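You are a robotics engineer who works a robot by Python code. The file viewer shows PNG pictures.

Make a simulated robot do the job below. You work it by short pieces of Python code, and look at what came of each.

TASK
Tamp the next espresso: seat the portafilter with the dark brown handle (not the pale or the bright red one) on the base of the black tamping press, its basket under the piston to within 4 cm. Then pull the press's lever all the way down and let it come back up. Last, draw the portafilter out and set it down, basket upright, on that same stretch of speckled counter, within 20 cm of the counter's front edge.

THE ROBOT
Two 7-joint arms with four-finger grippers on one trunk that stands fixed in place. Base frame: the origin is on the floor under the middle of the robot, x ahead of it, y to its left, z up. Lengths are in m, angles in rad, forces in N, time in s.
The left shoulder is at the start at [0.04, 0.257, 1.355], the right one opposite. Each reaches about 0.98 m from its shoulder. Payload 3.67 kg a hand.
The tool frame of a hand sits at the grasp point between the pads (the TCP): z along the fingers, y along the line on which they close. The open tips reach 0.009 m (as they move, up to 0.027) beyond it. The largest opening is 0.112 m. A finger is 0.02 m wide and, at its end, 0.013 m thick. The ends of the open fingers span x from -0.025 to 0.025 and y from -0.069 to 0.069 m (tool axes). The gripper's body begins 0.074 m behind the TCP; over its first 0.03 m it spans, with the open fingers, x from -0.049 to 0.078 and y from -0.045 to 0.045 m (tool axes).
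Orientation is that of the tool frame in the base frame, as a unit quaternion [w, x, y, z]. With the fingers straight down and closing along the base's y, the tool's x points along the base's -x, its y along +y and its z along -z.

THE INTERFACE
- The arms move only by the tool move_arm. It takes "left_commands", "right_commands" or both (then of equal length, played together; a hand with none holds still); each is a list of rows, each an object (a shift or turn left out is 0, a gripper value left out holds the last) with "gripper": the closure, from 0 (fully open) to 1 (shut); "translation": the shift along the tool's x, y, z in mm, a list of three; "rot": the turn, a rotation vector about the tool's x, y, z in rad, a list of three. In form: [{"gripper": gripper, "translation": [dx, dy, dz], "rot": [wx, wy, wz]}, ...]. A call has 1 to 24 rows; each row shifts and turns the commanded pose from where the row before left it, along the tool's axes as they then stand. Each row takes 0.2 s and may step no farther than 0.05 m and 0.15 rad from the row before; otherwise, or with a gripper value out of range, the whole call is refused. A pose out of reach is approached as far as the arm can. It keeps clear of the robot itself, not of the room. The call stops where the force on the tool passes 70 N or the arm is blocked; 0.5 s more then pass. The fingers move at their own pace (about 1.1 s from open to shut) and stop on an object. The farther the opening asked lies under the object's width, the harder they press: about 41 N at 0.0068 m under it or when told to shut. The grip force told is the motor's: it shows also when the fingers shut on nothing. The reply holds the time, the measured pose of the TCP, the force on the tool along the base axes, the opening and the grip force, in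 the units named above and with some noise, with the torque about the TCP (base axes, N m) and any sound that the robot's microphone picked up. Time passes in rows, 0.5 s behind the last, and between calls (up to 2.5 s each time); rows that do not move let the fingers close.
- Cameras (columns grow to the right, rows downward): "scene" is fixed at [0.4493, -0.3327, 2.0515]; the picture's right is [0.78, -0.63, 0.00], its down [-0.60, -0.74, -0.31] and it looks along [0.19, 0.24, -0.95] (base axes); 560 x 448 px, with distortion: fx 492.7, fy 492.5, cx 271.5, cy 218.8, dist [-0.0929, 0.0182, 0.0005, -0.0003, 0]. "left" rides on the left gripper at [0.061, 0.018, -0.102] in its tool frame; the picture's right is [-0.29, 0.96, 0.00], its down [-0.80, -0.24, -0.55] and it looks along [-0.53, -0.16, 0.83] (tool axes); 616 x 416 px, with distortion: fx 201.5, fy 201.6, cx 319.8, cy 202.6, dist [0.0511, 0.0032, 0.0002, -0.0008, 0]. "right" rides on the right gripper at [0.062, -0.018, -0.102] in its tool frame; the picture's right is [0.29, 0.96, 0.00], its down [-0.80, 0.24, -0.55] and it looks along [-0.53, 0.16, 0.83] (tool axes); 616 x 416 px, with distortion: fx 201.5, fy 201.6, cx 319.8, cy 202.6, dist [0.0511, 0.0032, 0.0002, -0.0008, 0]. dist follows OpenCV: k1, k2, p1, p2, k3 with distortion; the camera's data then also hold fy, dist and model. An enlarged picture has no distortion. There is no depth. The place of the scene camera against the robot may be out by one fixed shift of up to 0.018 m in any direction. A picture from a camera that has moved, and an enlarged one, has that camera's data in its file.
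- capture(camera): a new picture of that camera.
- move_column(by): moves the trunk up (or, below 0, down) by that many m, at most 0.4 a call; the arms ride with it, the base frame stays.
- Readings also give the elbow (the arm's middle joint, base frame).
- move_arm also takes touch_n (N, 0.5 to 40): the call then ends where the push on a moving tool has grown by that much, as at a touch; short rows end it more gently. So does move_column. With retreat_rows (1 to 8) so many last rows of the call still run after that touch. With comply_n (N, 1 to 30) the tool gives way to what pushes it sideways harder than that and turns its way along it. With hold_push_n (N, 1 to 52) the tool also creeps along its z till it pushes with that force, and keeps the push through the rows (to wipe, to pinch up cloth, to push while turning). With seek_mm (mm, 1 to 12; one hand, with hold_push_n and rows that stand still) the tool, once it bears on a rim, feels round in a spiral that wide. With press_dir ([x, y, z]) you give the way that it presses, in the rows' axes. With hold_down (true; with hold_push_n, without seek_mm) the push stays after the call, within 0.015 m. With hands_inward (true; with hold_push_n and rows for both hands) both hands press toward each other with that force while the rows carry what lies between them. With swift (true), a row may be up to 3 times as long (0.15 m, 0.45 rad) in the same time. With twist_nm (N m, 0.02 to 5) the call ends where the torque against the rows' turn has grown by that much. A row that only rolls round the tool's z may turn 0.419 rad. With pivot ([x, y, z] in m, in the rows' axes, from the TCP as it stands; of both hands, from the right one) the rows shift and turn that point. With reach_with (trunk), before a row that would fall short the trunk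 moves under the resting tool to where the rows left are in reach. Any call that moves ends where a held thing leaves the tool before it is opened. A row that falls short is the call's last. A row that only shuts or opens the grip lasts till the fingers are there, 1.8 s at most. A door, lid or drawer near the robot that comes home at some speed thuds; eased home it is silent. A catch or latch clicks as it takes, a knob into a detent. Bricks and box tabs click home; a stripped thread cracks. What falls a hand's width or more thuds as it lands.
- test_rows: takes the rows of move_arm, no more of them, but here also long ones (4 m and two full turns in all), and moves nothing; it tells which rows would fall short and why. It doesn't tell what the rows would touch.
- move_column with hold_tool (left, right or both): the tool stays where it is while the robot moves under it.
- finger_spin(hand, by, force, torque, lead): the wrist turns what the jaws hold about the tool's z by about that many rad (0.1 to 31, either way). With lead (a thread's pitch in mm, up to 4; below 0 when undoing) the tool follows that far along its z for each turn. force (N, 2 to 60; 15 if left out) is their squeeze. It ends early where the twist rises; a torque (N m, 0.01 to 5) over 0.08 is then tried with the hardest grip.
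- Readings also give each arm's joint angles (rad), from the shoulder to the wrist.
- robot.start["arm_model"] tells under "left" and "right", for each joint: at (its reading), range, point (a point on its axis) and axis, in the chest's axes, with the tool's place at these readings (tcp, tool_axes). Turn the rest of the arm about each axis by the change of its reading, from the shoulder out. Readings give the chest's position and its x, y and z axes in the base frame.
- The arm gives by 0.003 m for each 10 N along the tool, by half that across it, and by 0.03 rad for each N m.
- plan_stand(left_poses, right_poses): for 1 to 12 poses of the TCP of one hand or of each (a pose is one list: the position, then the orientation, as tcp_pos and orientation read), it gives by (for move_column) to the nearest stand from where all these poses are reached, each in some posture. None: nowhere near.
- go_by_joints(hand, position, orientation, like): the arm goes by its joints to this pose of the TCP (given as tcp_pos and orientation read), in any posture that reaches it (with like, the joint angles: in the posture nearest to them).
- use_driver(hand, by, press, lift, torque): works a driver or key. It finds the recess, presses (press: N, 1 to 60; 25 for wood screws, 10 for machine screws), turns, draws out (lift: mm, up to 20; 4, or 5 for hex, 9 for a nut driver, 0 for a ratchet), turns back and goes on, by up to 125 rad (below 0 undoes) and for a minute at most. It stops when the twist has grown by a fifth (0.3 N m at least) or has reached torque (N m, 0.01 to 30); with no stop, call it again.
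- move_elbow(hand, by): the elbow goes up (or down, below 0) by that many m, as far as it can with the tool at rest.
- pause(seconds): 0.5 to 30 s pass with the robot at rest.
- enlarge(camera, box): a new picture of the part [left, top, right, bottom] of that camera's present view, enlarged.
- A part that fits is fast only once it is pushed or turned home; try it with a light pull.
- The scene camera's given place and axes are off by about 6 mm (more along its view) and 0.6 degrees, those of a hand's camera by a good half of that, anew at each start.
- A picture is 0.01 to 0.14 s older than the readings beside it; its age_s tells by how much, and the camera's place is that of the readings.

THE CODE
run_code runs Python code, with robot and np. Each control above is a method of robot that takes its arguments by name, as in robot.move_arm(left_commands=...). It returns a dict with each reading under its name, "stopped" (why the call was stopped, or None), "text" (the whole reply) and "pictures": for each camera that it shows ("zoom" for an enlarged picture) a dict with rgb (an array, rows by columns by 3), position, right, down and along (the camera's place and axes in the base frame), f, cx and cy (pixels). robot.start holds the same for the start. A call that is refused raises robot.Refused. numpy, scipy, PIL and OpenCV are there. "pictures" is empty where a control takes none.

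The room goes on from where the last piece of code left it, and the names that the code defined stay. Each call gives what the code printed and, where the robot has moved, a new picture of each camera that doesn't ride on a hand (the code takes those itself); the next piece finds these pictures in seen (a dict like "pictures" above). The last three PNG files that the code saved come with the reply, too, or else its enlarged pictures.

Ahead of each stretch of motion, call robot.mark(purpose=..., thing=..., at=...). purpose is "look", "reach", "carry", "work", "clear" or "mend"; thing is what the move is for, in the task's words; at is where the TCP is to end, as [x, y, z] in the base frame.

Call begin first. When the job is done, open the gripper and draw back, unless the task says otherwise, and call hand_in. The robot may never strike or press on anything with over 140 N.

Request:
begin()

```text
The code runs in /workdir/runs/start0.
time: 0.0
left_tcp_pos: [0.5252, 0.1766, 1.3542]
left_orientation: [-0.001, 0.001, 1.0, 0.0]
left_force: [0.3, 0.4, 0.0]
left_moment: [0.0, 0.02, -0.02]
left_width: 0.1121
left_gripper_force: 0.0
left_joint angles: [2.058, 0.789, -1.632, 1.745, 1.958, -1.787, 0.988]
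left_elbow: [0.2801, 0.4838, 1.4817]
right_tcp_pos: [0.3711, -0.216, 1.3395]
right_orientation: [-0.001, 0.0, 1.0, 0.001]
right_force: [0.5, 0.2, -0.1]
right_moment: [0.01, -0.02, 0.0]
right_width: 0.1122
right_gripper_force: 0.0
right_joint angles: [1.707, 1.075, -1.112, 2.234, -1.14, 1.97, -1.876]
right_elbow: [0.2301, -0.5516, 1.3931]
trunk travel left (down, up): [-0.475, 0.039]
chest position: [0.0063, -0.0009, 1.3546]
chest axes: [[1.0, -0.0002, -0.0042], [0.0002, 1.0, 0.0003], [0.0042, -0.0003, 1.0]]
at 0 s; pictures: scene
```

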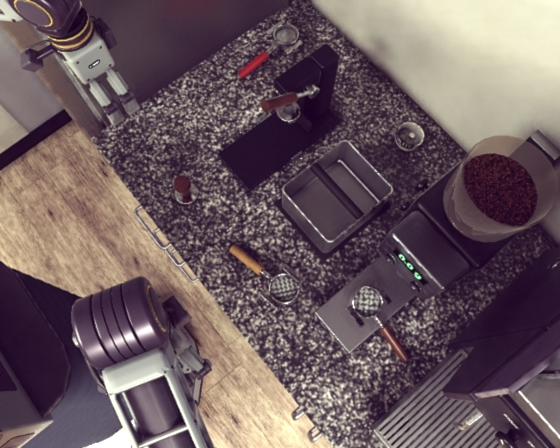

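```python
import numpy as np, cv2
from PIL import Image
print(robot.start.keys())
print(robot.start['arm_model'])
s=robot.start['pictures']['scene']
print({k:v for k,v in s.items() if k!='rgb'})
def save(p,name,scale=1):
    im=Image.fromarray(np.asarray(p['rgb']).astype(np.uint8))
    if scale!=1: im=im.resize((int(im.width*scale),int(im.height*scale)),Image.LANCZOS)
    im.save(name)
L0=robot.capture(camera='left')['pictures']['left']
R0=robot.capture(camera='right')['pictures']['right']
save(s,'s0.png',2); save(L0,'l0.png',2); save(R0,'r0.png',2)
print({k:v for k,v in L0.items() if k!='rgb'})
print({k:v for k,v in R0.items() if k!='rgb'})
```

```text
dict_keys(['stopped', 'text', 'time', 'left_tcp_pos', 'left_orientation', 'left_force', 'left_moment', 'left_width', 'left_gripper_force', 'left_joint angles', 'left_elbow', 'right_tcp_pos', 'right_orientation', 'right_force', 'right_moment', 'right_width', 'right_gripper_force', 'right_joint angles', 'right_elbow', 'trunk travel left (down, up)', 'chest position', 'chest axes', 'pictures', 'arm_model'])
{'left': {'at': [2.05722, 0.78959, -1.63206, 1.74481, 1.95913, -1.78669, 0.98733], 'range': [[-1.15192, 2.96706], [-0.40143, 2.56563], [-2.56563, 2.56563], [0.03491, 2.51327], [-2.86234, 2.86234], [-2.00713, 2.00713], [-3.00197, 3.00197]], 'point': [[0.0344, 0.1815, 0.001], [0.0344, 0.2569, 0.001], [0.0999, 0.3318, 0.036], [0.2738, 0.4838, 0.1266], [0.3659, 0.3983, 0.1666], [0.5117, 0.1768, 0.226], [0.5121, 0.1768, 0.171]], 'axis': [[0.0, -1.0, 0.0003], [-0.4712, 0.0003, 0.882], [-0.6211, -0.7101, -0.3316], [0.4319, 0.0429, -0.9009], [-0.5366, 0.8151, -0.2184], [-0.8345, -0.551, -0.006], [-0.0074, 0.0003, 1.0]], 'slides': [False, False, False, False, False, False, False], 'tcp': [0.5133, 0.1768, 0.0045], 'tool_axes': [[-1.0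, 0.0, -0.0074], [0.0, 1.0, -0.0003], [0.0074, -0.0003, -1.0]]}, 'right': {'at': [1.70728, 1.07442, -1.11125, 2.23472, -1.13918, 1.97117, -1.87693], 'range': [[-1.15192, 2.96706], [-0.40143, 2.56563], [-2.56563, 2.56563], [0.03491, 2.51327], [-2.86234, 2.86234], [-2.00713, 2.00713], [-3.00197, 3.00197]], 'point': [[0.0344, -0.1807, 0.0011], [0.0344, -0.2562, 0.0011], [0.0841, -0.3489, 0.0082], [0.2233, -0.5514, 0.0425], [0.2848, -0.453, 0.1052], [0.3595, -0.2144, 0.2115], [0.3599, -0.2144, 0.1565]], 'axis': [[0.0, -1.0, 0.0003], [0.1401, -0.0003, -0.9901], [0.4716, -0.8793, 0.067], [-0.5118, -0.211, 0.8328], [0.275, 0.8781, 0.3915], [-0.9534, 0.3017, -0.0071], [0.0073, -0.0003, -1.0]], 'slides': [False, False, False, False, False, False, False], 'tcp': [0.3611, -0.2145, -0.01], 'tool_axes': [[-1.0, 0.0004, -0.0073], [0.0004, 1.0, -0.0003], [0.0073, -0.0003, -1.0]]}}
{'position': array([ 0.4493, -0.3327,  2.0515]), 'right': array([ 0.7787, -0.6274,  0.    ]), 'down': array([-0.5972, -0.7411, -0.3068]), 'along': array([ 0.1925,  0.2389, -0.9518]), 'f': 492.7, 'cx': 271.5, 'cy': 218.8, 'fy': 492.5, 'dist': array([-0.0929,  0.0182,  0.0005, -0.0003,  0.    ]), 'model': 'radial', 'age_s': 0.06}
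{'position': array([0.4638, 0.1946, 1.4566]), 'right': array([ 2.877e-01,  9.577e-01, -7.000e-04]), 'down': array([ 0.798 , -0.2393,  0.5531]), 'along': array([ 0.5296, -0.1596, -0.8331]), 'f': 201.5, 'cx': 319.8, 'cy': 202.6, 'fy': 201.6, 'dist': array([ 0.0511,  0.0032,  0.0002, -0.0008,  0.    ]), 'model': 'radial', 'age_s': 0.024}
{'position': array([ 0.3107, -0.2336,  1.4427]), 'right': array([-2.861e-01,  9.582e-01, -5.000e-04]), 'down': array([0.7983, 0.2387, 0.553 ]), 'along': array([ 0.5299,  0.1578, -0.8332]), 'f': 201.5, 'cx': 319.8, 'cy': 202.6, 'fy': 201.6, 'dist': array([ 0.0511,  0.0032,  0.0002, -0.0008,  0.    ]), 'model': 'radial', 'age_s': 0.018}
at 0 s; pictures: s0.png, l0.png, r0.png
```

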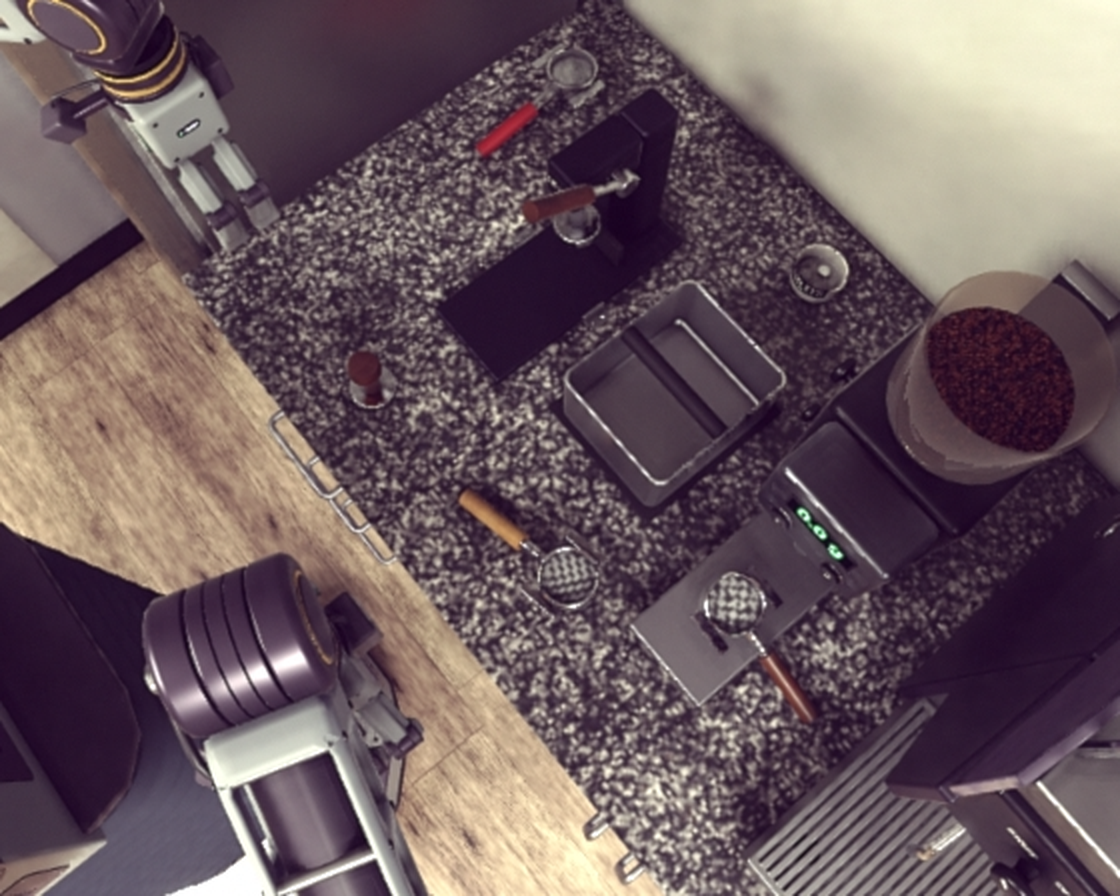

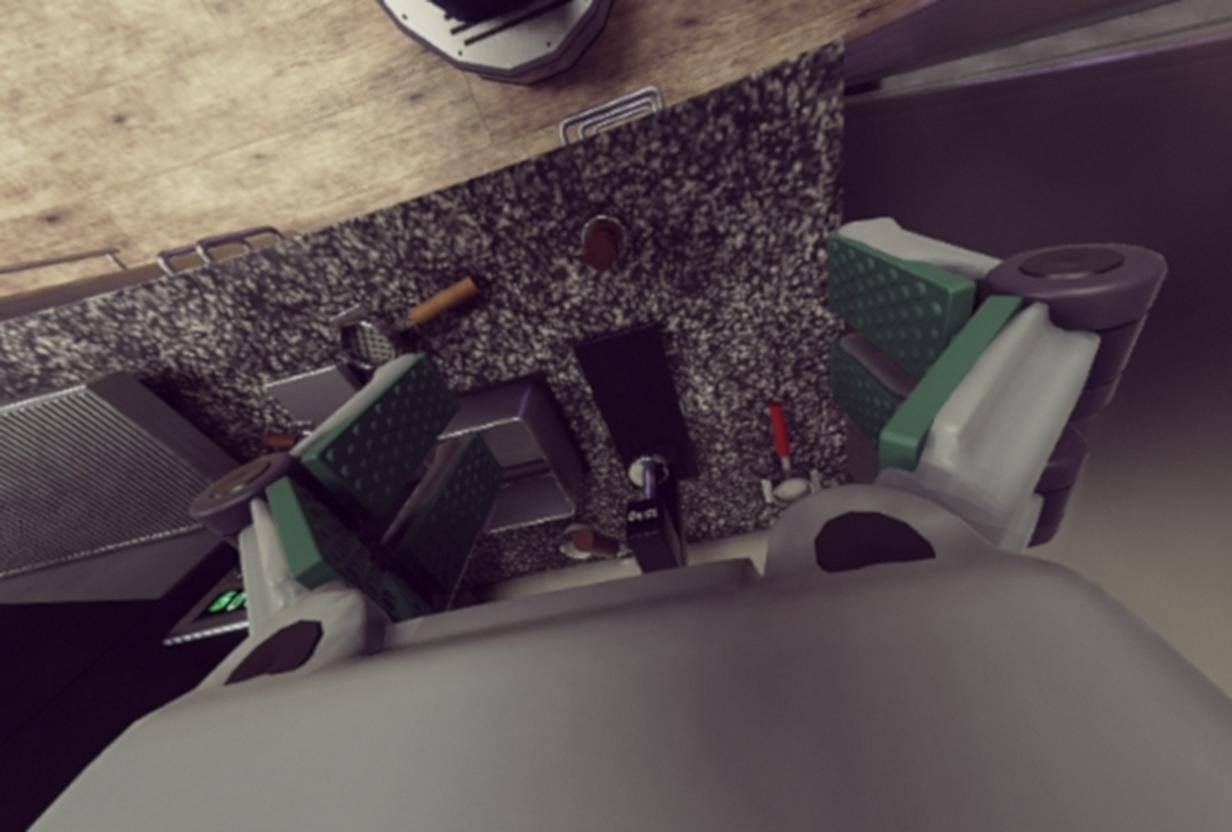

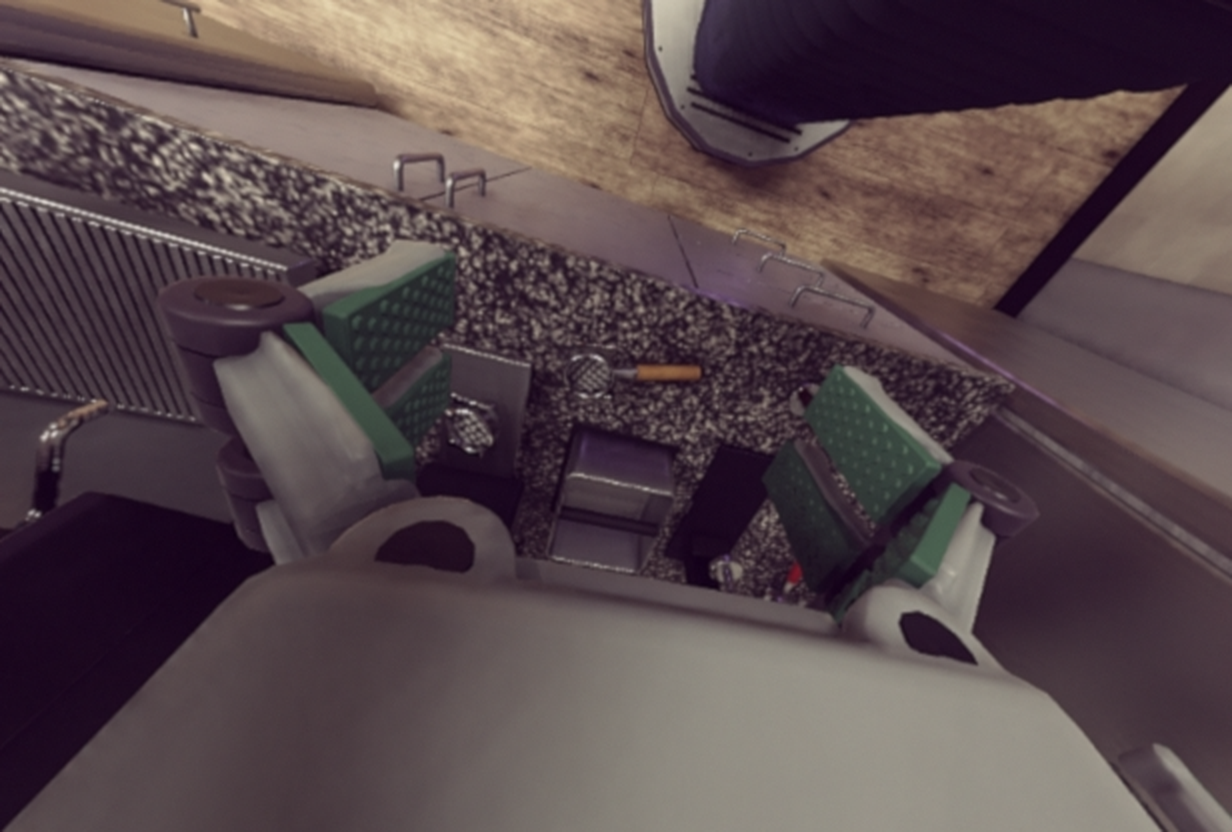

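```python
Zs={}
def zoom(cam,box,name):
    z=robot.enlarge(camera=cam,box=box)['pictures']['zoom']
    Zs[name]=z
    save(z,name+'.png')
    print(name,z['rgb'].shape,{k:v for k,v in z.items() if k!='rgb'})
    return z
zoom('scene',[210,30,360,200],'zp')
zoom('scene',[305,260,425,375],'zb')
zoom('scene',[215,230,315,320],'zl')
```

```text
zp (445, 560, 3) {'position': array([ 0.4493, -0.3327,  2.0515]), 'right': array([ 0.7787, -0.6274,  0.    ]), 'down': array([-0.5972, -0.7411, -0.3068]), 'along': array([ 0.1925,  0.2389, -0.9518]), 'f': 1265.8, 'cx': 244.4, 'cy': 493.7, 'age_s': 0.06}
zb (445, 560, 3) {'position': array([ 0.4493, -0.3327,  2.0515]), 'right': array([ 0.7787, -0.6274,  0.    ]), 'down': array([-0.5972, -0.7411, -0.3068]), 'along': array([ 0.1925,  0.2389, -0.9518]), 'f': 1863.2, 'cx': -79.2, 'cy': -156.2, 'age_s': 0.06}
zl (445, 560, 3) {'position': array([ 0.4493, -0.3327,  2.0515]), 'right': array([ 0.7787, -0.6274,  0.    ]), 'down': array([-0.5972, -0.7411, -0.3068]), 'along': array([ 0.1925,  0.2389, -0.9518]), 'f': 2424.5, 'cx': 312.0, 'cy': -55.4, 'age_s': 0.06}
at 0 s; pictures: zp.png, zb.png, zl.png
```

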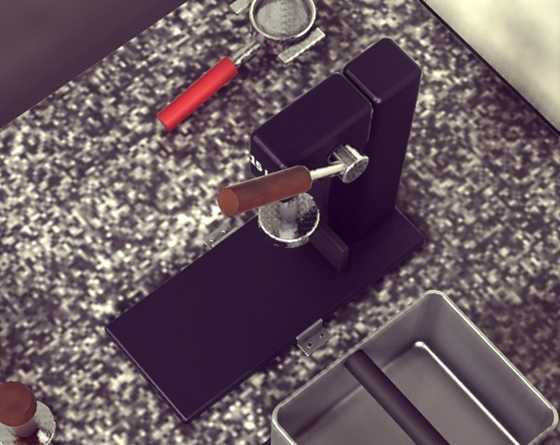

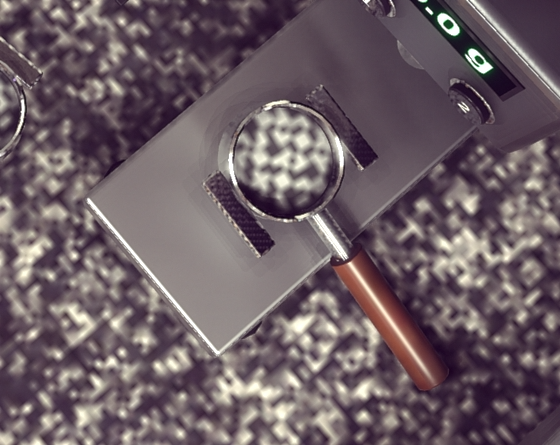

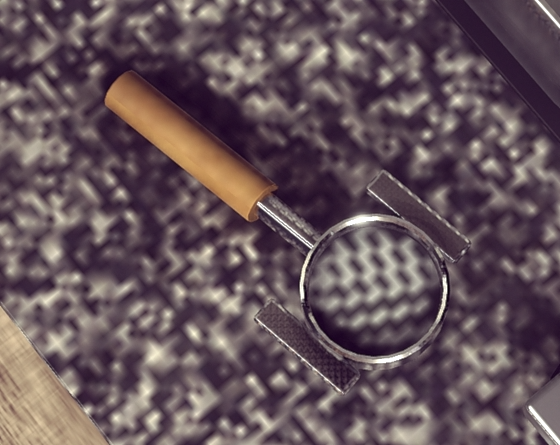

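```python
zoom('left',[270,150,370,300],'lp')
zoom('right',[200,160,300,250],'rb')
zoom('right',[320,210,420,310],'rp')
for n in ['lp','rb','rp']: save(Zs[n],n+'.png',2)
```

```text
lp (417, 616, 3) {'position': array([0.4638, 0.1946, 1.4566]), 'right': array([ 2.877e-01,  9.577e-01, -7.000e-04]), 'down': array([ 0.798 , -0.2393,  0.5531]), 'along': array([ 0.5296, -0.1596, -0.8331]), 'f': 565.4, 'cx': 307.3, 'cy': 146.9, 'age_s': 0.024}
rb (417, 616, 3) {'position': array([ 0.3107, -0.2336,  1.4427]), 'right': array([-2.861e-01,  9.582e-01, -5.000e-04]), 'down': array([0.7983, 0.2387, 0.553 ]), 'along': array([ 0.5299,  0.1578, -0.8332]), 'f': 937.1, 'cx': 627.0, 'cy': 197.5, 'age_s': 0.018}
rp (417, 616, 3) {'position': array([ 0.3107, -0.2336,  1.4427]), 'right': array([-2.861e-01,  9.582e-01, -5.000e-04]), 'down': array([0.7983, 0.2387, 0.553 ]), 'along': array([ 0.5299,  0.1578, -0.8332]), 'f': 853.3, 'cx': 97.7, 'cy': -31.1, 'age_s': 0.018}
at 0 s; pictures: lp.png, rb.png, rp.png
```

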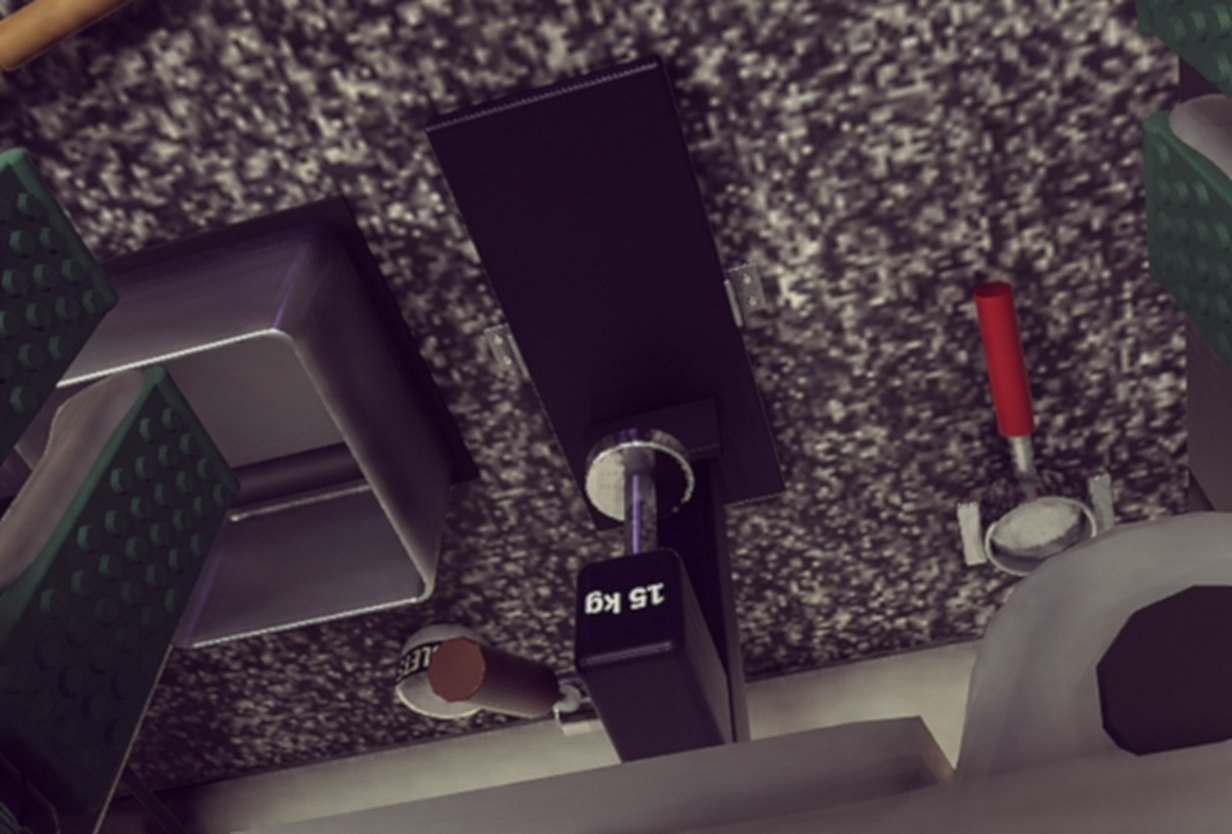

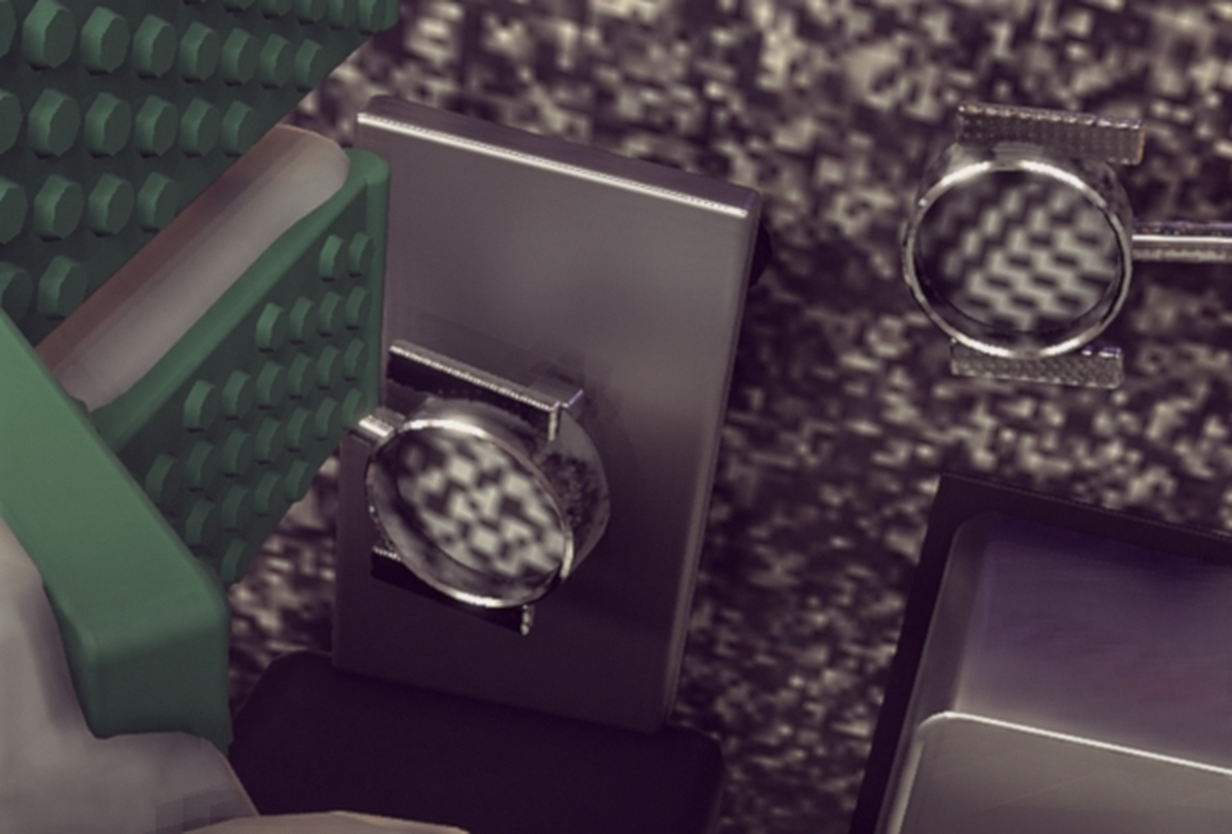

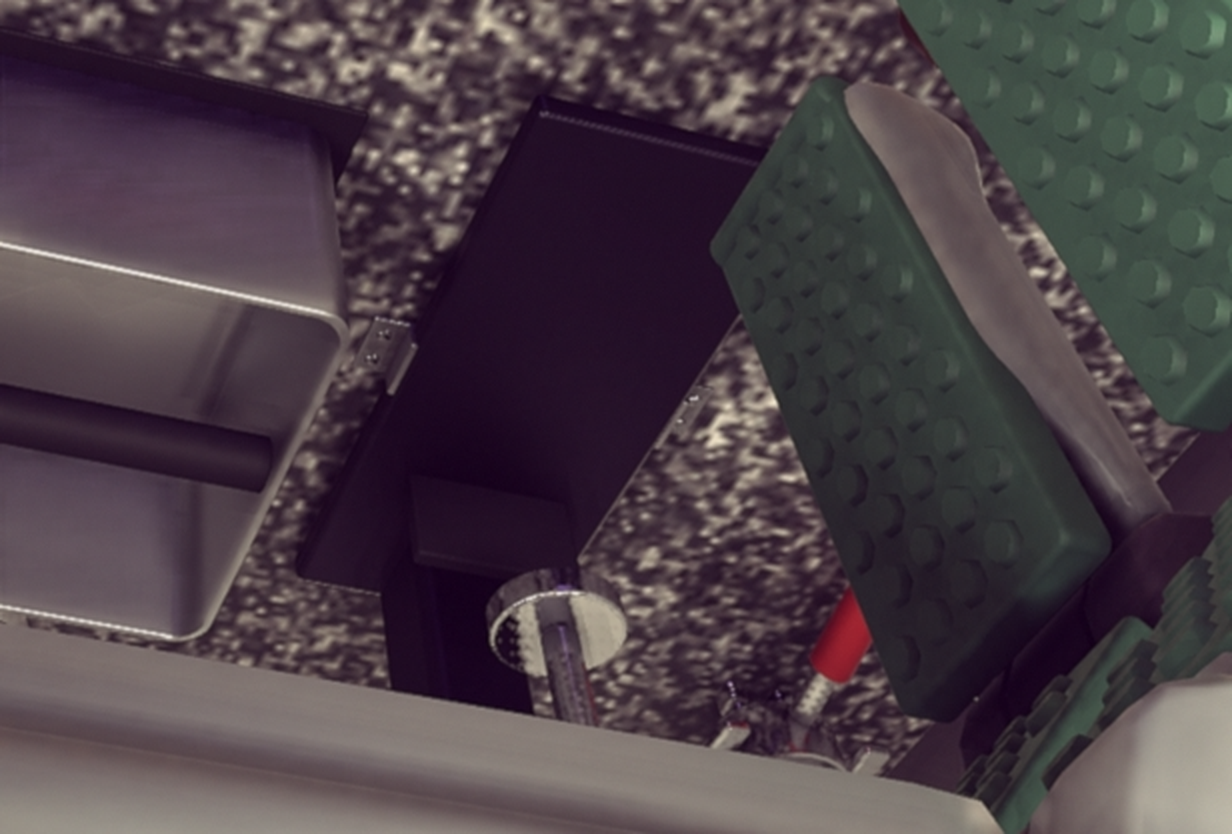

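```python
def ray(p,u,v,sc=1):
    # sc: pixel coords given in an image scaled by sc
    u=(u+0.5)/sc-0.5; v=(v+0.5)/sc-0.5
    f=p['f']; fy=p.get('fy',f)
    if 'dist' in p and p['dist'] is not None:
        K=np.array([[f,0,p['cx']],[0,fy,p['cy']],[0,0,1]])
        xy=cv2.undistortPointsIter(np.array([[[u,v]]],float),K,np.array(p['dist']),None,None,(3,50,1e-9))[0,0]
    else: xy=np.array([(u-p['cx'])/f,(v-p['cy'])/fy])
    d=xy[0]*np.array(p['right'])+xy[1]*np.array(p['down'])+np.array(p['along'])
    return np.array(p['position'],float),d/np.linalg.norm(d)
def tri(*rs):
    A=np.zeros((3,3));b=np.zeros(3)
    for o,d in rs:
        M=np.eye(3)-np.outer(d,d);A+=M;b+=M@o
    X=np.linalg.solve(A,b)
    return X.round(4),[round(float(np.linalg.norm(np.cross(X-o,d))),4) for o,d in rs]
def onz(r,z):
    o,d=r; return (o+d*(z-o[2])/d[2]).round(4)
def proj(p,X,sc=1):
    X=np.atleast_2d(X)-p['position']
    c=np.stack([X@p['right'],X@p['down'],X@p['along']],1)
    f=p['f']; fy=p.get('fy',f)
    K=np.array([[f,0,p['cx']],[0,fy,p['cy']],[0,0,1]])
    uv=cv2.projectPoints(c,np.zeros(3),np.zeros(3),K,np.array(p.get('dist',np.zeros(5)),float))[0][:,0]
    return (uv+0.5)*sc-0.5
zp,zb,zl,lp,rb,rp=[Zs[n] for n in ['zp','zb','zl','lp','rb','rp']]
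print('base front right corner',tri(ray(zp,184,419),ray(lp,429,128,2),ray(rp,541,112,2)), tri(ray(lp,429,128,2),ray(rp,541,112,2)))
print('base front left corner',tri(ray(zp,106,329),ray(lp,660,64,2)))
print('base back right',tri(ray(zp,425,241),ray(rp,300,574,2),ray(lp,598,528,2)))
print('piston top centre',tri(ray(zp,289,217),ray(lp,640,480,2),ray(rp,557,628,2)),tri(ray(lp,640,480,2),ray(rp,557,628,2)))
print('lever end',tri(ray(zp,229,202),ray(lp,456,669,2)))
print('lever hub',tri(ray(zp,352,166),ray(lp,575,715,2)))
print('brown basket',tri(ray(zb,286,160),ray(rb,469,512,2)))
print('pale basket',tri(ray(zl,374,290),ray(rb,1017,257,2)))
print('tray corner',tri(ray(zb,89,201),ray(rb,748,213,2)))
print('tray corner',tri(ray(zb,217,353),ray(rb,358,118,2)))
print('red end',tri(ray(zp,165,120),ray(lp,993,291,2)))
```

```text
base front right corner (array([0.6794, 0.0309, 0.9236]), [0.0133, 0.0028, 0.0127]) (array([0.6856, 0.0244, 0.9103]), [0.0037, 0.0037])
base front left corner (array([0.6712, 0.1561, 0.9452]), [0.0027, 0.0027])
base back right (array([0.9815, 0.0301, 0.9235]), [0.0131, 0.0106, 0.0047])
piston top centre (array([0.8555, 0.0928, 1.0242]), [0.0132, 0.0032, 0.0112]) (array([0.8647, 0.0875, 1.0135]), [0.0022, 0.0022])
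lever end (array([0.7482, 0.0583, 1.2173]), [0.0054, 0.0054])
lever hub (array([0.8748, 0.0558, 1.1452]), [0.0044, 0.0044])
brown basket (array([ 0.7   , -0.3514,  1.0032]), [0.0092, 0.0092])
pale basket (array([ 0.585 , -0.2147,  0.9744]), [0.0091, 0.0091])
tray corner (array([ 0.6081, -0.2959,  0.9499]), [0.0075, 0.0075])
tray corner (array([ 0.6069, -0.406 ,  0.9561]), [0.0076, 0.0076])
red end (array([0.8541, 0.2989, 0.9446]), [0.008, 0.008])
at 0 s; pictures: none, as the robot has not moved
```

```python
def ortho(p,z,x0,x1,y0,y1,res):
    xs=np.arange(x1,x0,-res); ys=np.arange(y1,y0,-res)   # rows: x decreasing, cols: y decreasing
    X,Y=np.meshgrid(xs,ys,indexing='ij')
    P=np.stack([X.ravel(),Y.ravel(),np.full(X.size,z)],1)
    uv=proj(p,P).reshape(X.shape+(2,)).astype(np.float32)
    return cv2.remap(np.asarray(p['rgb']).astype(np.uint8),uv[...,0],uv[...,1],cv2.INTER_CUBIC)
S0=robot.start['pictures']['scene']
box=(0.40,1.15,-0.7,0.5)
ims=[ortho(p,0.90,*box,0.002) for p in (S0,L0,R0)]
Image.fromarray(np.vstack(ims)).save('o.png')
```

```text
at 0 s; pictures: o.png
```

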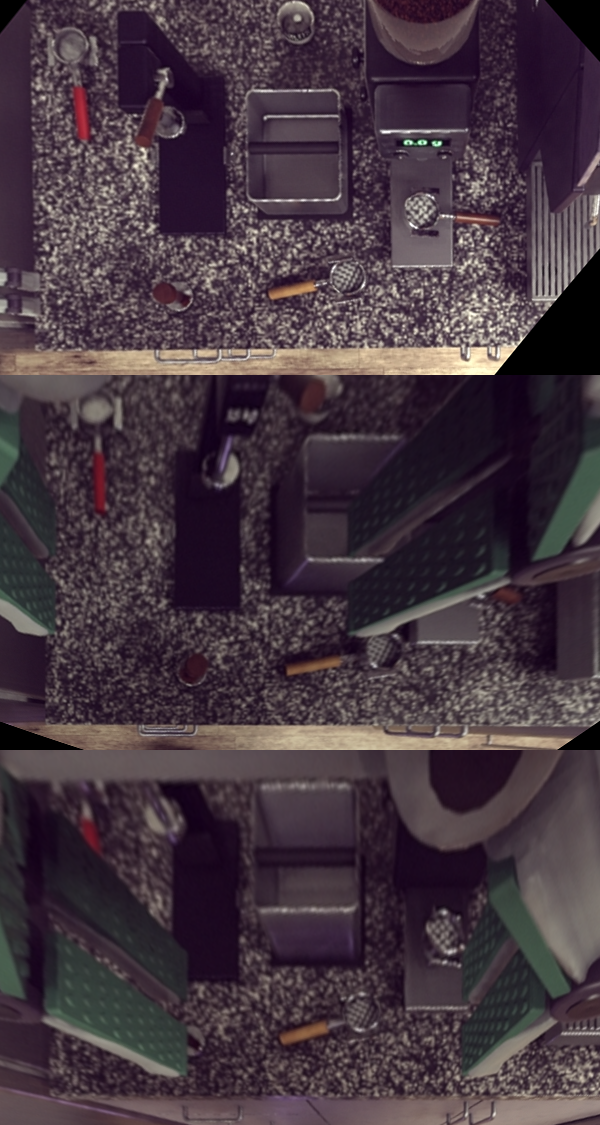

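```python
from scipy.optimize import least_squares
from scipy.spatial.transform import Rotation as Rot
def gray(a): 
    g=cv2.cvtColor(a,cv2.COLOR_RGB2GRAY).astype(np.float32)
    return cv2.GaussianBlur(g,(0,0),1.0)-cv2.GaussianBlur(g,(0,0),8)
def matches(pa,pb,z,box,res=0.0015,w=18,sr=24,step=16,thr=0.6):
    x0,x1,y0,y1=box
    A=gray(ortho(pa,z,*box,res));B=gray(ortho(pb,z,*box,res))
    out=[]
    for r in range(w+sr,A.shape[0]-w-sr,step):
        for c in range(w+sr,A.shape[1]-w-sr,step):
            T=A[r-w:r+w+1,c-w:c+w+1]
            if T.std()<4: continue
            m=cv2.matchTemplate(B[r-w-sr:r+w+sr+1,c-w-sr:c+w+sr+1],T,cv2.TM_CCOEFF_NORMED)
            i,j=np.unravel_index(m.argmax(),m.shape)
            if m[i,j]<thr or i in(0,2*sr) or j in (0,2*sr): continue
            m2=m.copy(); m2[max(0,i-4):i+5,max(0,j-4):j+5]=-1
            if m2.max()>m[i,j]-0.2: continue
            di=0.5*(m[i-1,j]-m[i+1,j])/(m[i-1,j]-2*m[i,j]+m[i+1,j]); dj=0.5*(m[i,j-1]-m[i,j+1])/(m[i,j-1]-2*m[i,j]+m[i,j+1])
            Pa=np.array([x1-r*res,y1-c*res,z]); Pb=np.array([x1-(r+i+di-sr)*res,y1-(c+j+dj-sr)*res,z])
            out.append((Pa,Pb,m[i,j]))
    return out
box=(0.40,1.15,-0.7,0.5)
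M={}
for n,(a,b) in dict(SL=(S0,L0),SR=(S0,R0),LR=(L0,R0)).items():
    M[n]=matches(a,b,0.90,box,thr=0.5)
    d=np.array([m[1]-m[0] for m in M[n]])
    print(n,len(d),np.median(d,0),d.std(0))
```

```text
SL 482 [-0.00141379 -0.02232223  0.        ] [0.0030612  0.00367956 0.        ]
SR 283 [ 0.00542702 -0.02478716  0.        ] [0.00176286 0.00440895 0.        ]
LR 227 [ 0.00852658 -0.00250916  0.        ] [0.00165799 0.00220311 0.        ]
at 0 s; pictures: none, as the robot has not moved
```

```python
def adj(p,x):
    q=dict(p); R=Rot.from_rotvec(x[3:6]).as_matrix()
    q['position']=np.array(p['position'])+x[:3]
    B=np.array([p['right'],p['down'],p['along']],float).T
    U,_,Vt=np.linalg.svd(B); B=R@(U@Vt)
    q['right'],q['down'],q['along']=B[:,0],B[:,1],B[:,2]
    return q
def camvec(p,P):
    X=P-p['position']; B=np.array([p['right'],p['down'],p['along']],float).T
    U,_,Vt=np.linalg.svd(B); return X@(U@Vt)
cams=dict(S=S0,L=L0,R=R0)
obs={}
for n in M:
    obs[n]=(camvec(cams[n[0]],np.array([m[0] for m in M[n]])),camvec(cams[n[1]],np.array([m[1] for m in M[n]])))
def hit(q,c,z):
    d=c@np.array([q['right'],q['down'],q['along']]); o=q['position']
    return o+d*((z-o[2])/d[:,2])[:,None]
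def resid(x):
    q=dict(S=adj(S0,x[0:6]),L=adj(L0,x[6:12]),R=adj(R0,x[12:18])); z=x[18]
    r=[]
    for n in obs:
        r.append(((hit(q[n[0]],obs[n][0],z)-hit(q[n[1]],obs[n][1],z))[:,:2]/0.002).ravel())
    r.append(x[0:3]/0.011); r.append(x[3:6]/0.007)
    for k in (6,12): r.append(x[k:k+3]/0.0025); r.append(x[k+3:k+6]/0.005)
    return np.concatenate(r)
x0=np.zeros(19);x0[18]=0.9
sol=least_squares(resid,x0,loss='soft_l1',x_scale=0.01)
xs=sol.x; np.set_printoptions(precision=4,suppress=True,linewidth=150)
print(xs[:6],xs[6:12],xs[12:18],xs[18]); print(np.median(np.abs(sol.fun))*2)
print(np.sqrt(np.diag(np.linalg.inv(sol.J.T@sol.J))) if hasattr(sol,'J') else np.sqrt(np.diag(np.linalg.inv(sol.jac.T@sol.jac))))
xS,xL,xR=xs[:6],xs[6:12],xs[12:18]
zp,zb,zl=[adj(Zs[n],xS) for n in ['zp','zb','zl']]; lp=adj(Zs['lp'],xL); rb,rp=[adj(Zs[n],xR) for n in ['rb','rp']]
print('base front right corner',tri(ray(zp,184,419),ray(lp,429,128,2),ray(rp,541,112,2)), tri(ray(lp,429,128,2),ray(rp,541,112,2)))
print('base front left corner',tri(ray(zp,106,329),ray(lp,660,64,2)))
print('base back right',tri(ray(zp,425,241),ray(rp,300,574,2),ray(lp,598,528,2)))
print('piston top centre',tri(ray(zp,289,217),ray(lp,640,480,2),ray(rp,557,628,2)),tri(ray(lp,640,480,2),ray(rp,557,628,2)))
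print('lever end',tri(ray(zp,229,202),ray(lp,456,669,2)))
print('lever hub',tri(ray(zp,352,166),ray(lp,575,715,2)))
print('brown basket',tri(ray(zb,286,160),ray(rb,469,512,2)))
print('pale basket',tri(ray(zl,374,290),ray(rb,1017,257,2)))
print('tray corner',tri(ray(zb,89,201),ray(rb,748,213,2)))
print('tray corner',tri(ray(zb,217,353),ray(rb,358,118,2)))
print('red end',tri(ray(zp,165,120),ray(lp,993,291,2)))
```

```text
[ 0.0085 -0.011  -0.0156  0.0011  0.0104 -0.0071] [ 0.0007 -0.0025 -0.0015  0.0008  0.0011  0.0039] [-0.0011  0.0043  0.0025  0.007   0.0075  0.0038] 0.9102570210150237
0.1147574626224751
[0.003  0.0068 0.0086 0.002  0.0015 0.0042 0.0022 0.0039 0.0025 0.001  0.0011 0.0042 0.0024 0.0055 0.0026 0.0011 0.0008 0.0042 0.008 ]
base front right corner (array([0.6767, 0.0287, 0.9215]), [0.0008, 0.0007, 0.0002]) (array([0.6774, 0.0288, 0.921 ]), [0.0001, 0.0001])
base front left corner (array([0.6778, 0.1515, 0.9171]), [0.0015, 0.0015])
base back right (array([0.9767, 0.0278, 0.9205]), [0.0031, 0.0024, 0.0008])
piston top centre (array([0.8515, 0.0896, 1.0223]), [0.0025, 0.0014, 0.0013]) (array([0.8517, 0.0907, 1.023 ]), [0.0004, 0.0004])
lever end (array([0.7547, 0.0488, 1.2036]), [0.001, 0.001])
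lever hub (array([0.8811, 0.047 , 1.1309]), [0.0036, 0.0036])
brown basket (array([ 0.6999, -0.354 ,  0.9921]), [0.0006, 0.0006])
pale basket (array([ 0.585 , -0.2158,  0.9617]), [0.0013, 0.0013])
tray corner (array([ 0.6089, -0.2979,  0.9338]), [0.0021, 0.0021])
tray corner (array([ 0.6083, -0.4102,  0.9378]), [0.0006, 0.0006])
red end (array([0.8648, 0.2979, 0.9175]), [0.0002, 0.0002])
at 0 s; pictures: none, as the robot has not moved
```

```python
zoom('left',[160,130,250,195],'ll')
zoom('right',[275,160,360,215],'rl')
zoom('left',[365,195,425,260],'lr')
for n in ['ll','rl','lr']: save(Zs[n],n+'.png',2)
```

```text
ll (417, 616, 3) {'position': array([0.4638, 0.1946, 1.4566]), 'right': array([ 0.2877,  0.9577, -0.0007]), 'down': array([ 0.798 , -0.2393,  0.5531]), 'along': array([ 0.5296, -0.1596, -0.8331]), 'f': 1307.8, 'cx': 1033.5, 'cy': 465.1, 'age_s': 0.024}
rl (417, 616, 3) {'position': array([ 0.3107, -0.2336,  1.4427]), 'right': array([-0.2861,  0.9582, -0.0005]), 'down': array([0.7983, 0.2387, 0.553 ]), 'along': array([ 0.5299,  0.1578, -0.8332]), 'f': 1462.8, 'cx': 324.3, 'cy': 317.7, 'age_s': 0.018}
lr (417, 616, 3) {'position': array([0.4638, 0.1946, 1.4566]), 'right': array([ 0.2877,  0.9577, -0.0007]), 'down': array([ 0.798 , -0.2393,  0.5531]), 'along': array([ 0.5296, -0.1596, -0.8331]), 'f': 1301.5, 'cx': -172.6, 'cy': 48.7, 'age_s': 0.024}
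at 0 s; pictures: ll.png, rl.png, lr.png
```

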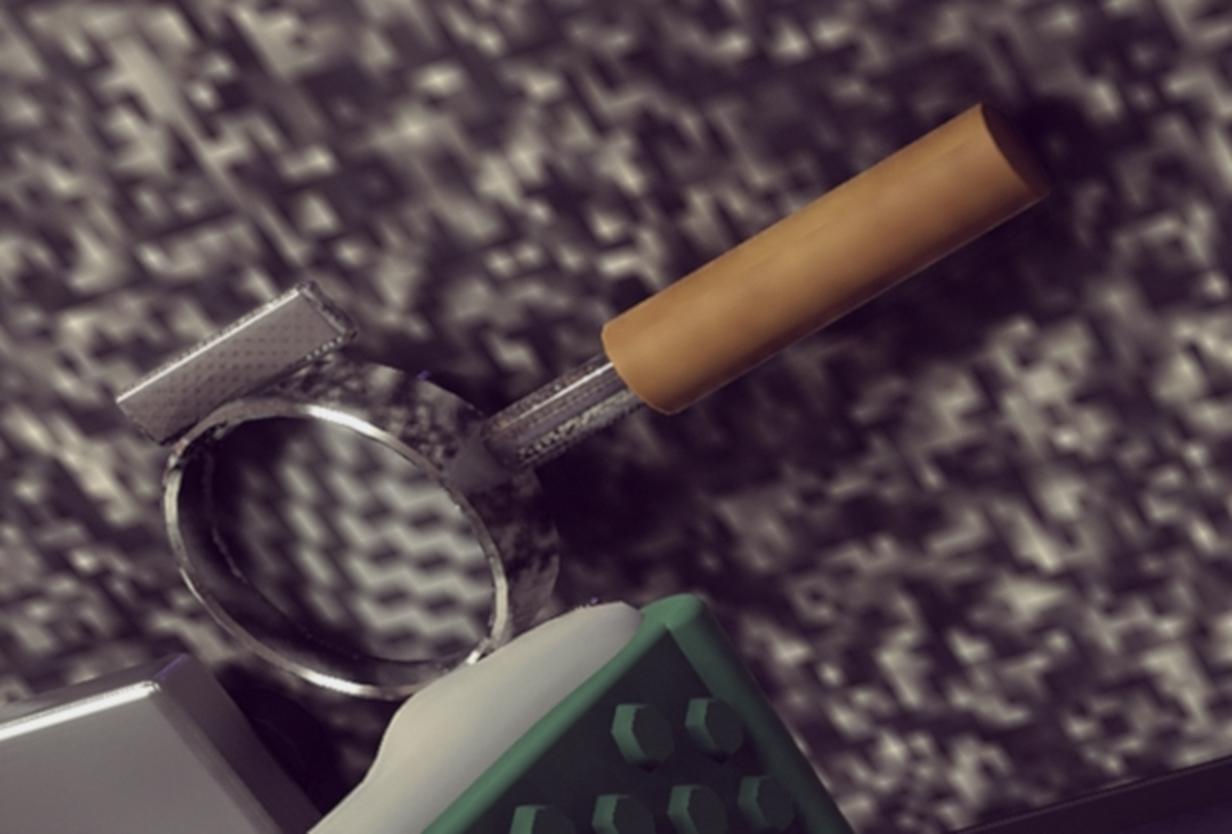

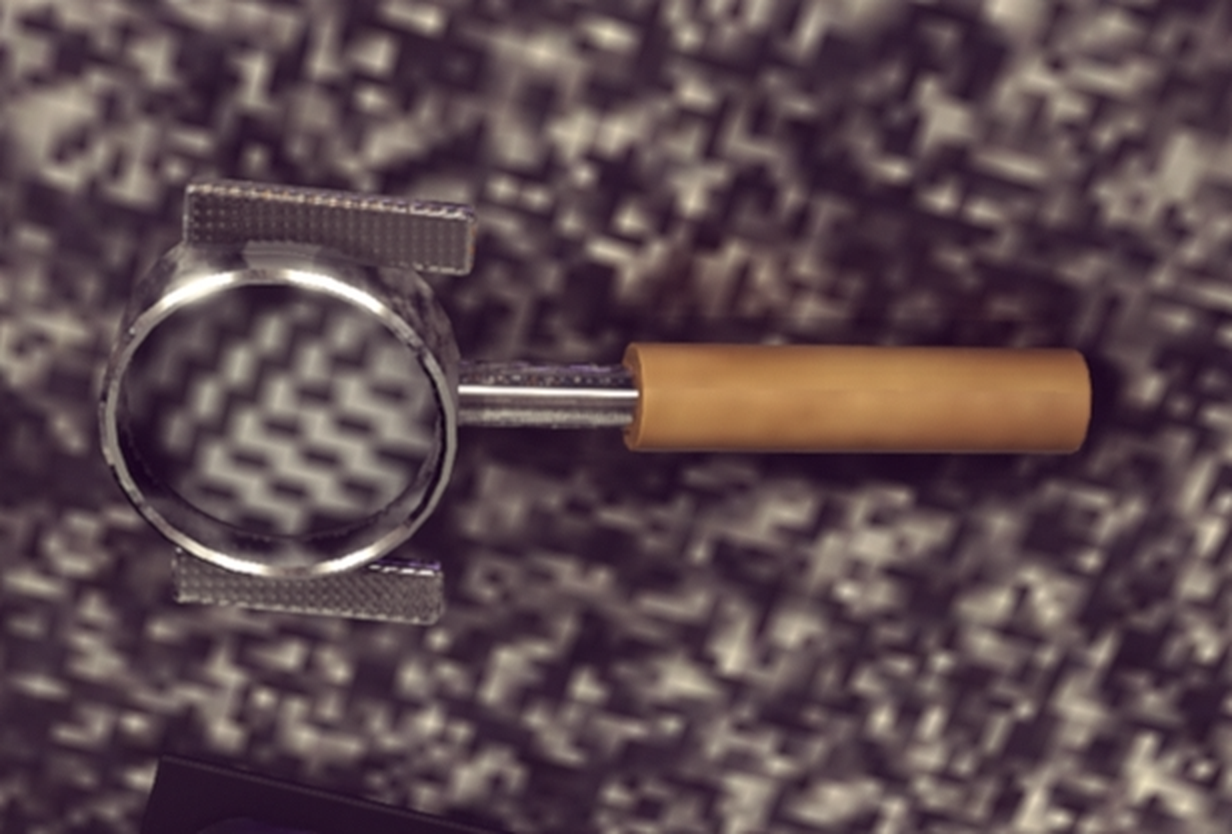

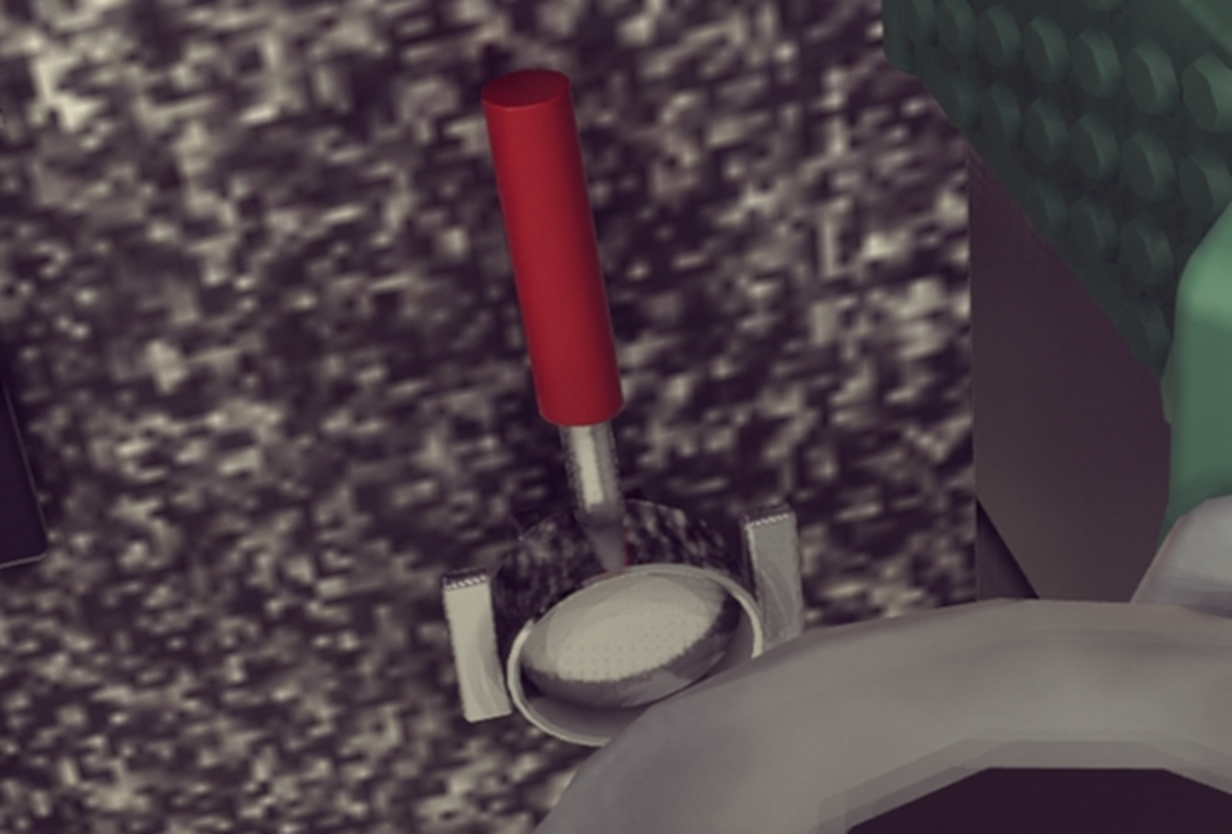

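```python
ll=adj(Zs['ll'],xL); rl=adj(Zs['rl'],xR); lr=adj(Zs['lr'],xL)
print('pale rim c',tri(ray(zl,374,290),ray(rl,279,423,2),ray(ll,337,550,2)))
print('pale handle start',tri(ray(zl,263,202),ray(rl,634,397,2),ray(ll,642,368,2)))
print('pale handle end',tri(ray(zl,120,88),ray(rl,1080,401,2),ray(ll,1014,148,2)))
print('lug front outer, handle side',tri(ray(zl,255,318),ray(rl,472,213,2),ray(ll,303,291,2)))
print('lug front outer, far side',tri(ray(zl,344,393),ray(rl,187,190,2),ray(ll,118,403,2)))
print('lug back outer, handle side',tri(ray(zl,382,171),ray(rl,438,623,2)))
print('lug back outer, far side',tri(ray(zl,470,244),ray(rl,174,600,2)))
print('brown lug front far',tri(ray(zb,204,184),ray(rb,553,407,2)))
print('brown lug front handle side',tri(ray(zb,260,256),ray(rb,390,348,2)))
print('brown lug back far',tri(ray(zb,323,86),ray(rb,524,634,2)))
print('brown lug back handle side',tri(ray(zb,378,158),ray(rb,372,578,2)))
print('red start',tri(ray(zp,230,67),ray(lr,581,405,2)),'end',tri(ray(zp,165,120),ray(lr,526,88,2)),'rim',tri(ray(zp,284,12),ray(lr,635,655,2)))
zoom('left',[120,200,165,240],'lb'); lb=adj(Zs['lb'],xL)
zoom('scene',[335,275,428,368],'zb2'); zb2=adj(Zs['zb2'],xS)
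zoom('scene',[250,60,343,140],'zp2'); zp2=adj(Zs['zp2'],xS)
for n in ['lb','zb2','zp2']: save(Zs[n],n+'.png',2)
```

```text
pale rim c (array([ 0.5853, -0.2157,  0.9625]), [0.0016, 0.0014, 0.0005])
pale handle start (array([ 0.5742, -0.1493,  0.9376]), [0.0013, 0.0014, 0.0003])
pale handle end (array([ 0.5578, -0.0601,  0.9215]), [0.002, 0.0021, 0.0005])
lug front outer, handle side (array([ 0.5368, -0.1914,  0.9564]), [0.0011, 0.0013, 0.0009])
lug front outer, far side (array([ 0.5465, -0.242 ,  0.9568]), [0.0012, 0.0012, 0.0005])
lug back outer, handle side (array([ 0.6226, -0.1757,  0.9587]), [0.0017, 0.0017])
lug back outer, far side (array([ 0.6319, -0.2266,  0.959 ]), [0.0015, 0.0015])
brown lug front far (array([ 0.6566, -0.3346,  0.9889]), [0.001, 0.001])
brown lug front handle side (array([ 0.6559, -0.3837,  0.98  ]), [0.001, 0.001])
brown lug back far (array([ 0.745 , -0.3355,  0.9905]), [0.0017, 0.0017])
brown lug back handle side (array([ 0.7435, -0.3851,  0.9817]), [0.0016, 0.0016])
red start (array([0.9486, 0.2951, 0.9387]), [0.0025, 0.0025]) end (array([0.8651, 0.2985, 0.9163]), [0.0003, 0.0003]) rim (array([1.0213, 0.2972, 0.9603]), [0.0011, 0.0011])
lb (417, 616, 3) {'position': array([0.4638, 0.1946, 1.4566]), 'right': array([ 0.2877,  0.9577, -0.0007]), 'down': array([ 0.798 , -0.2393,  0.5531]), 'along': array([ 0.5296, -0.1596, -0.8331]), 'f': 2168.3, 'cx': 2137.8, 'cy': 27.6, 'age_s': 0.024}
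zb2 (445, 560, 3) {'position': array([ 0.4493, -0.3327,  2.0515]), 'right': array([ 0.7787, -0.6274,  0.    ]), 'down': array([-0.5972, -0.7411, -0.3068]), 'along': array([ 0.1925,  0.2389, -0.9518]), 'f': 2298.4, 'cx': -240.3, 'cy': -263.1, 'age_s': 0.06}
zp2 (445, 560, 3) {'position': array([ 0.4493, -0.3327,  2.0515]), 'right': array([ 0.7787, -0.6274,  0.    ]), 'down': array([-0.5972, -0.7411, -0.3068]), 'along': array([ 0.1925,  0.2389, -0.9518]), 'f': 2682.7, 'cx': 141.9, 'cy': 875.6, 'age_s': 0.06}
at 0 s; pictures: lb.png, zb2.png, zp2.png
```

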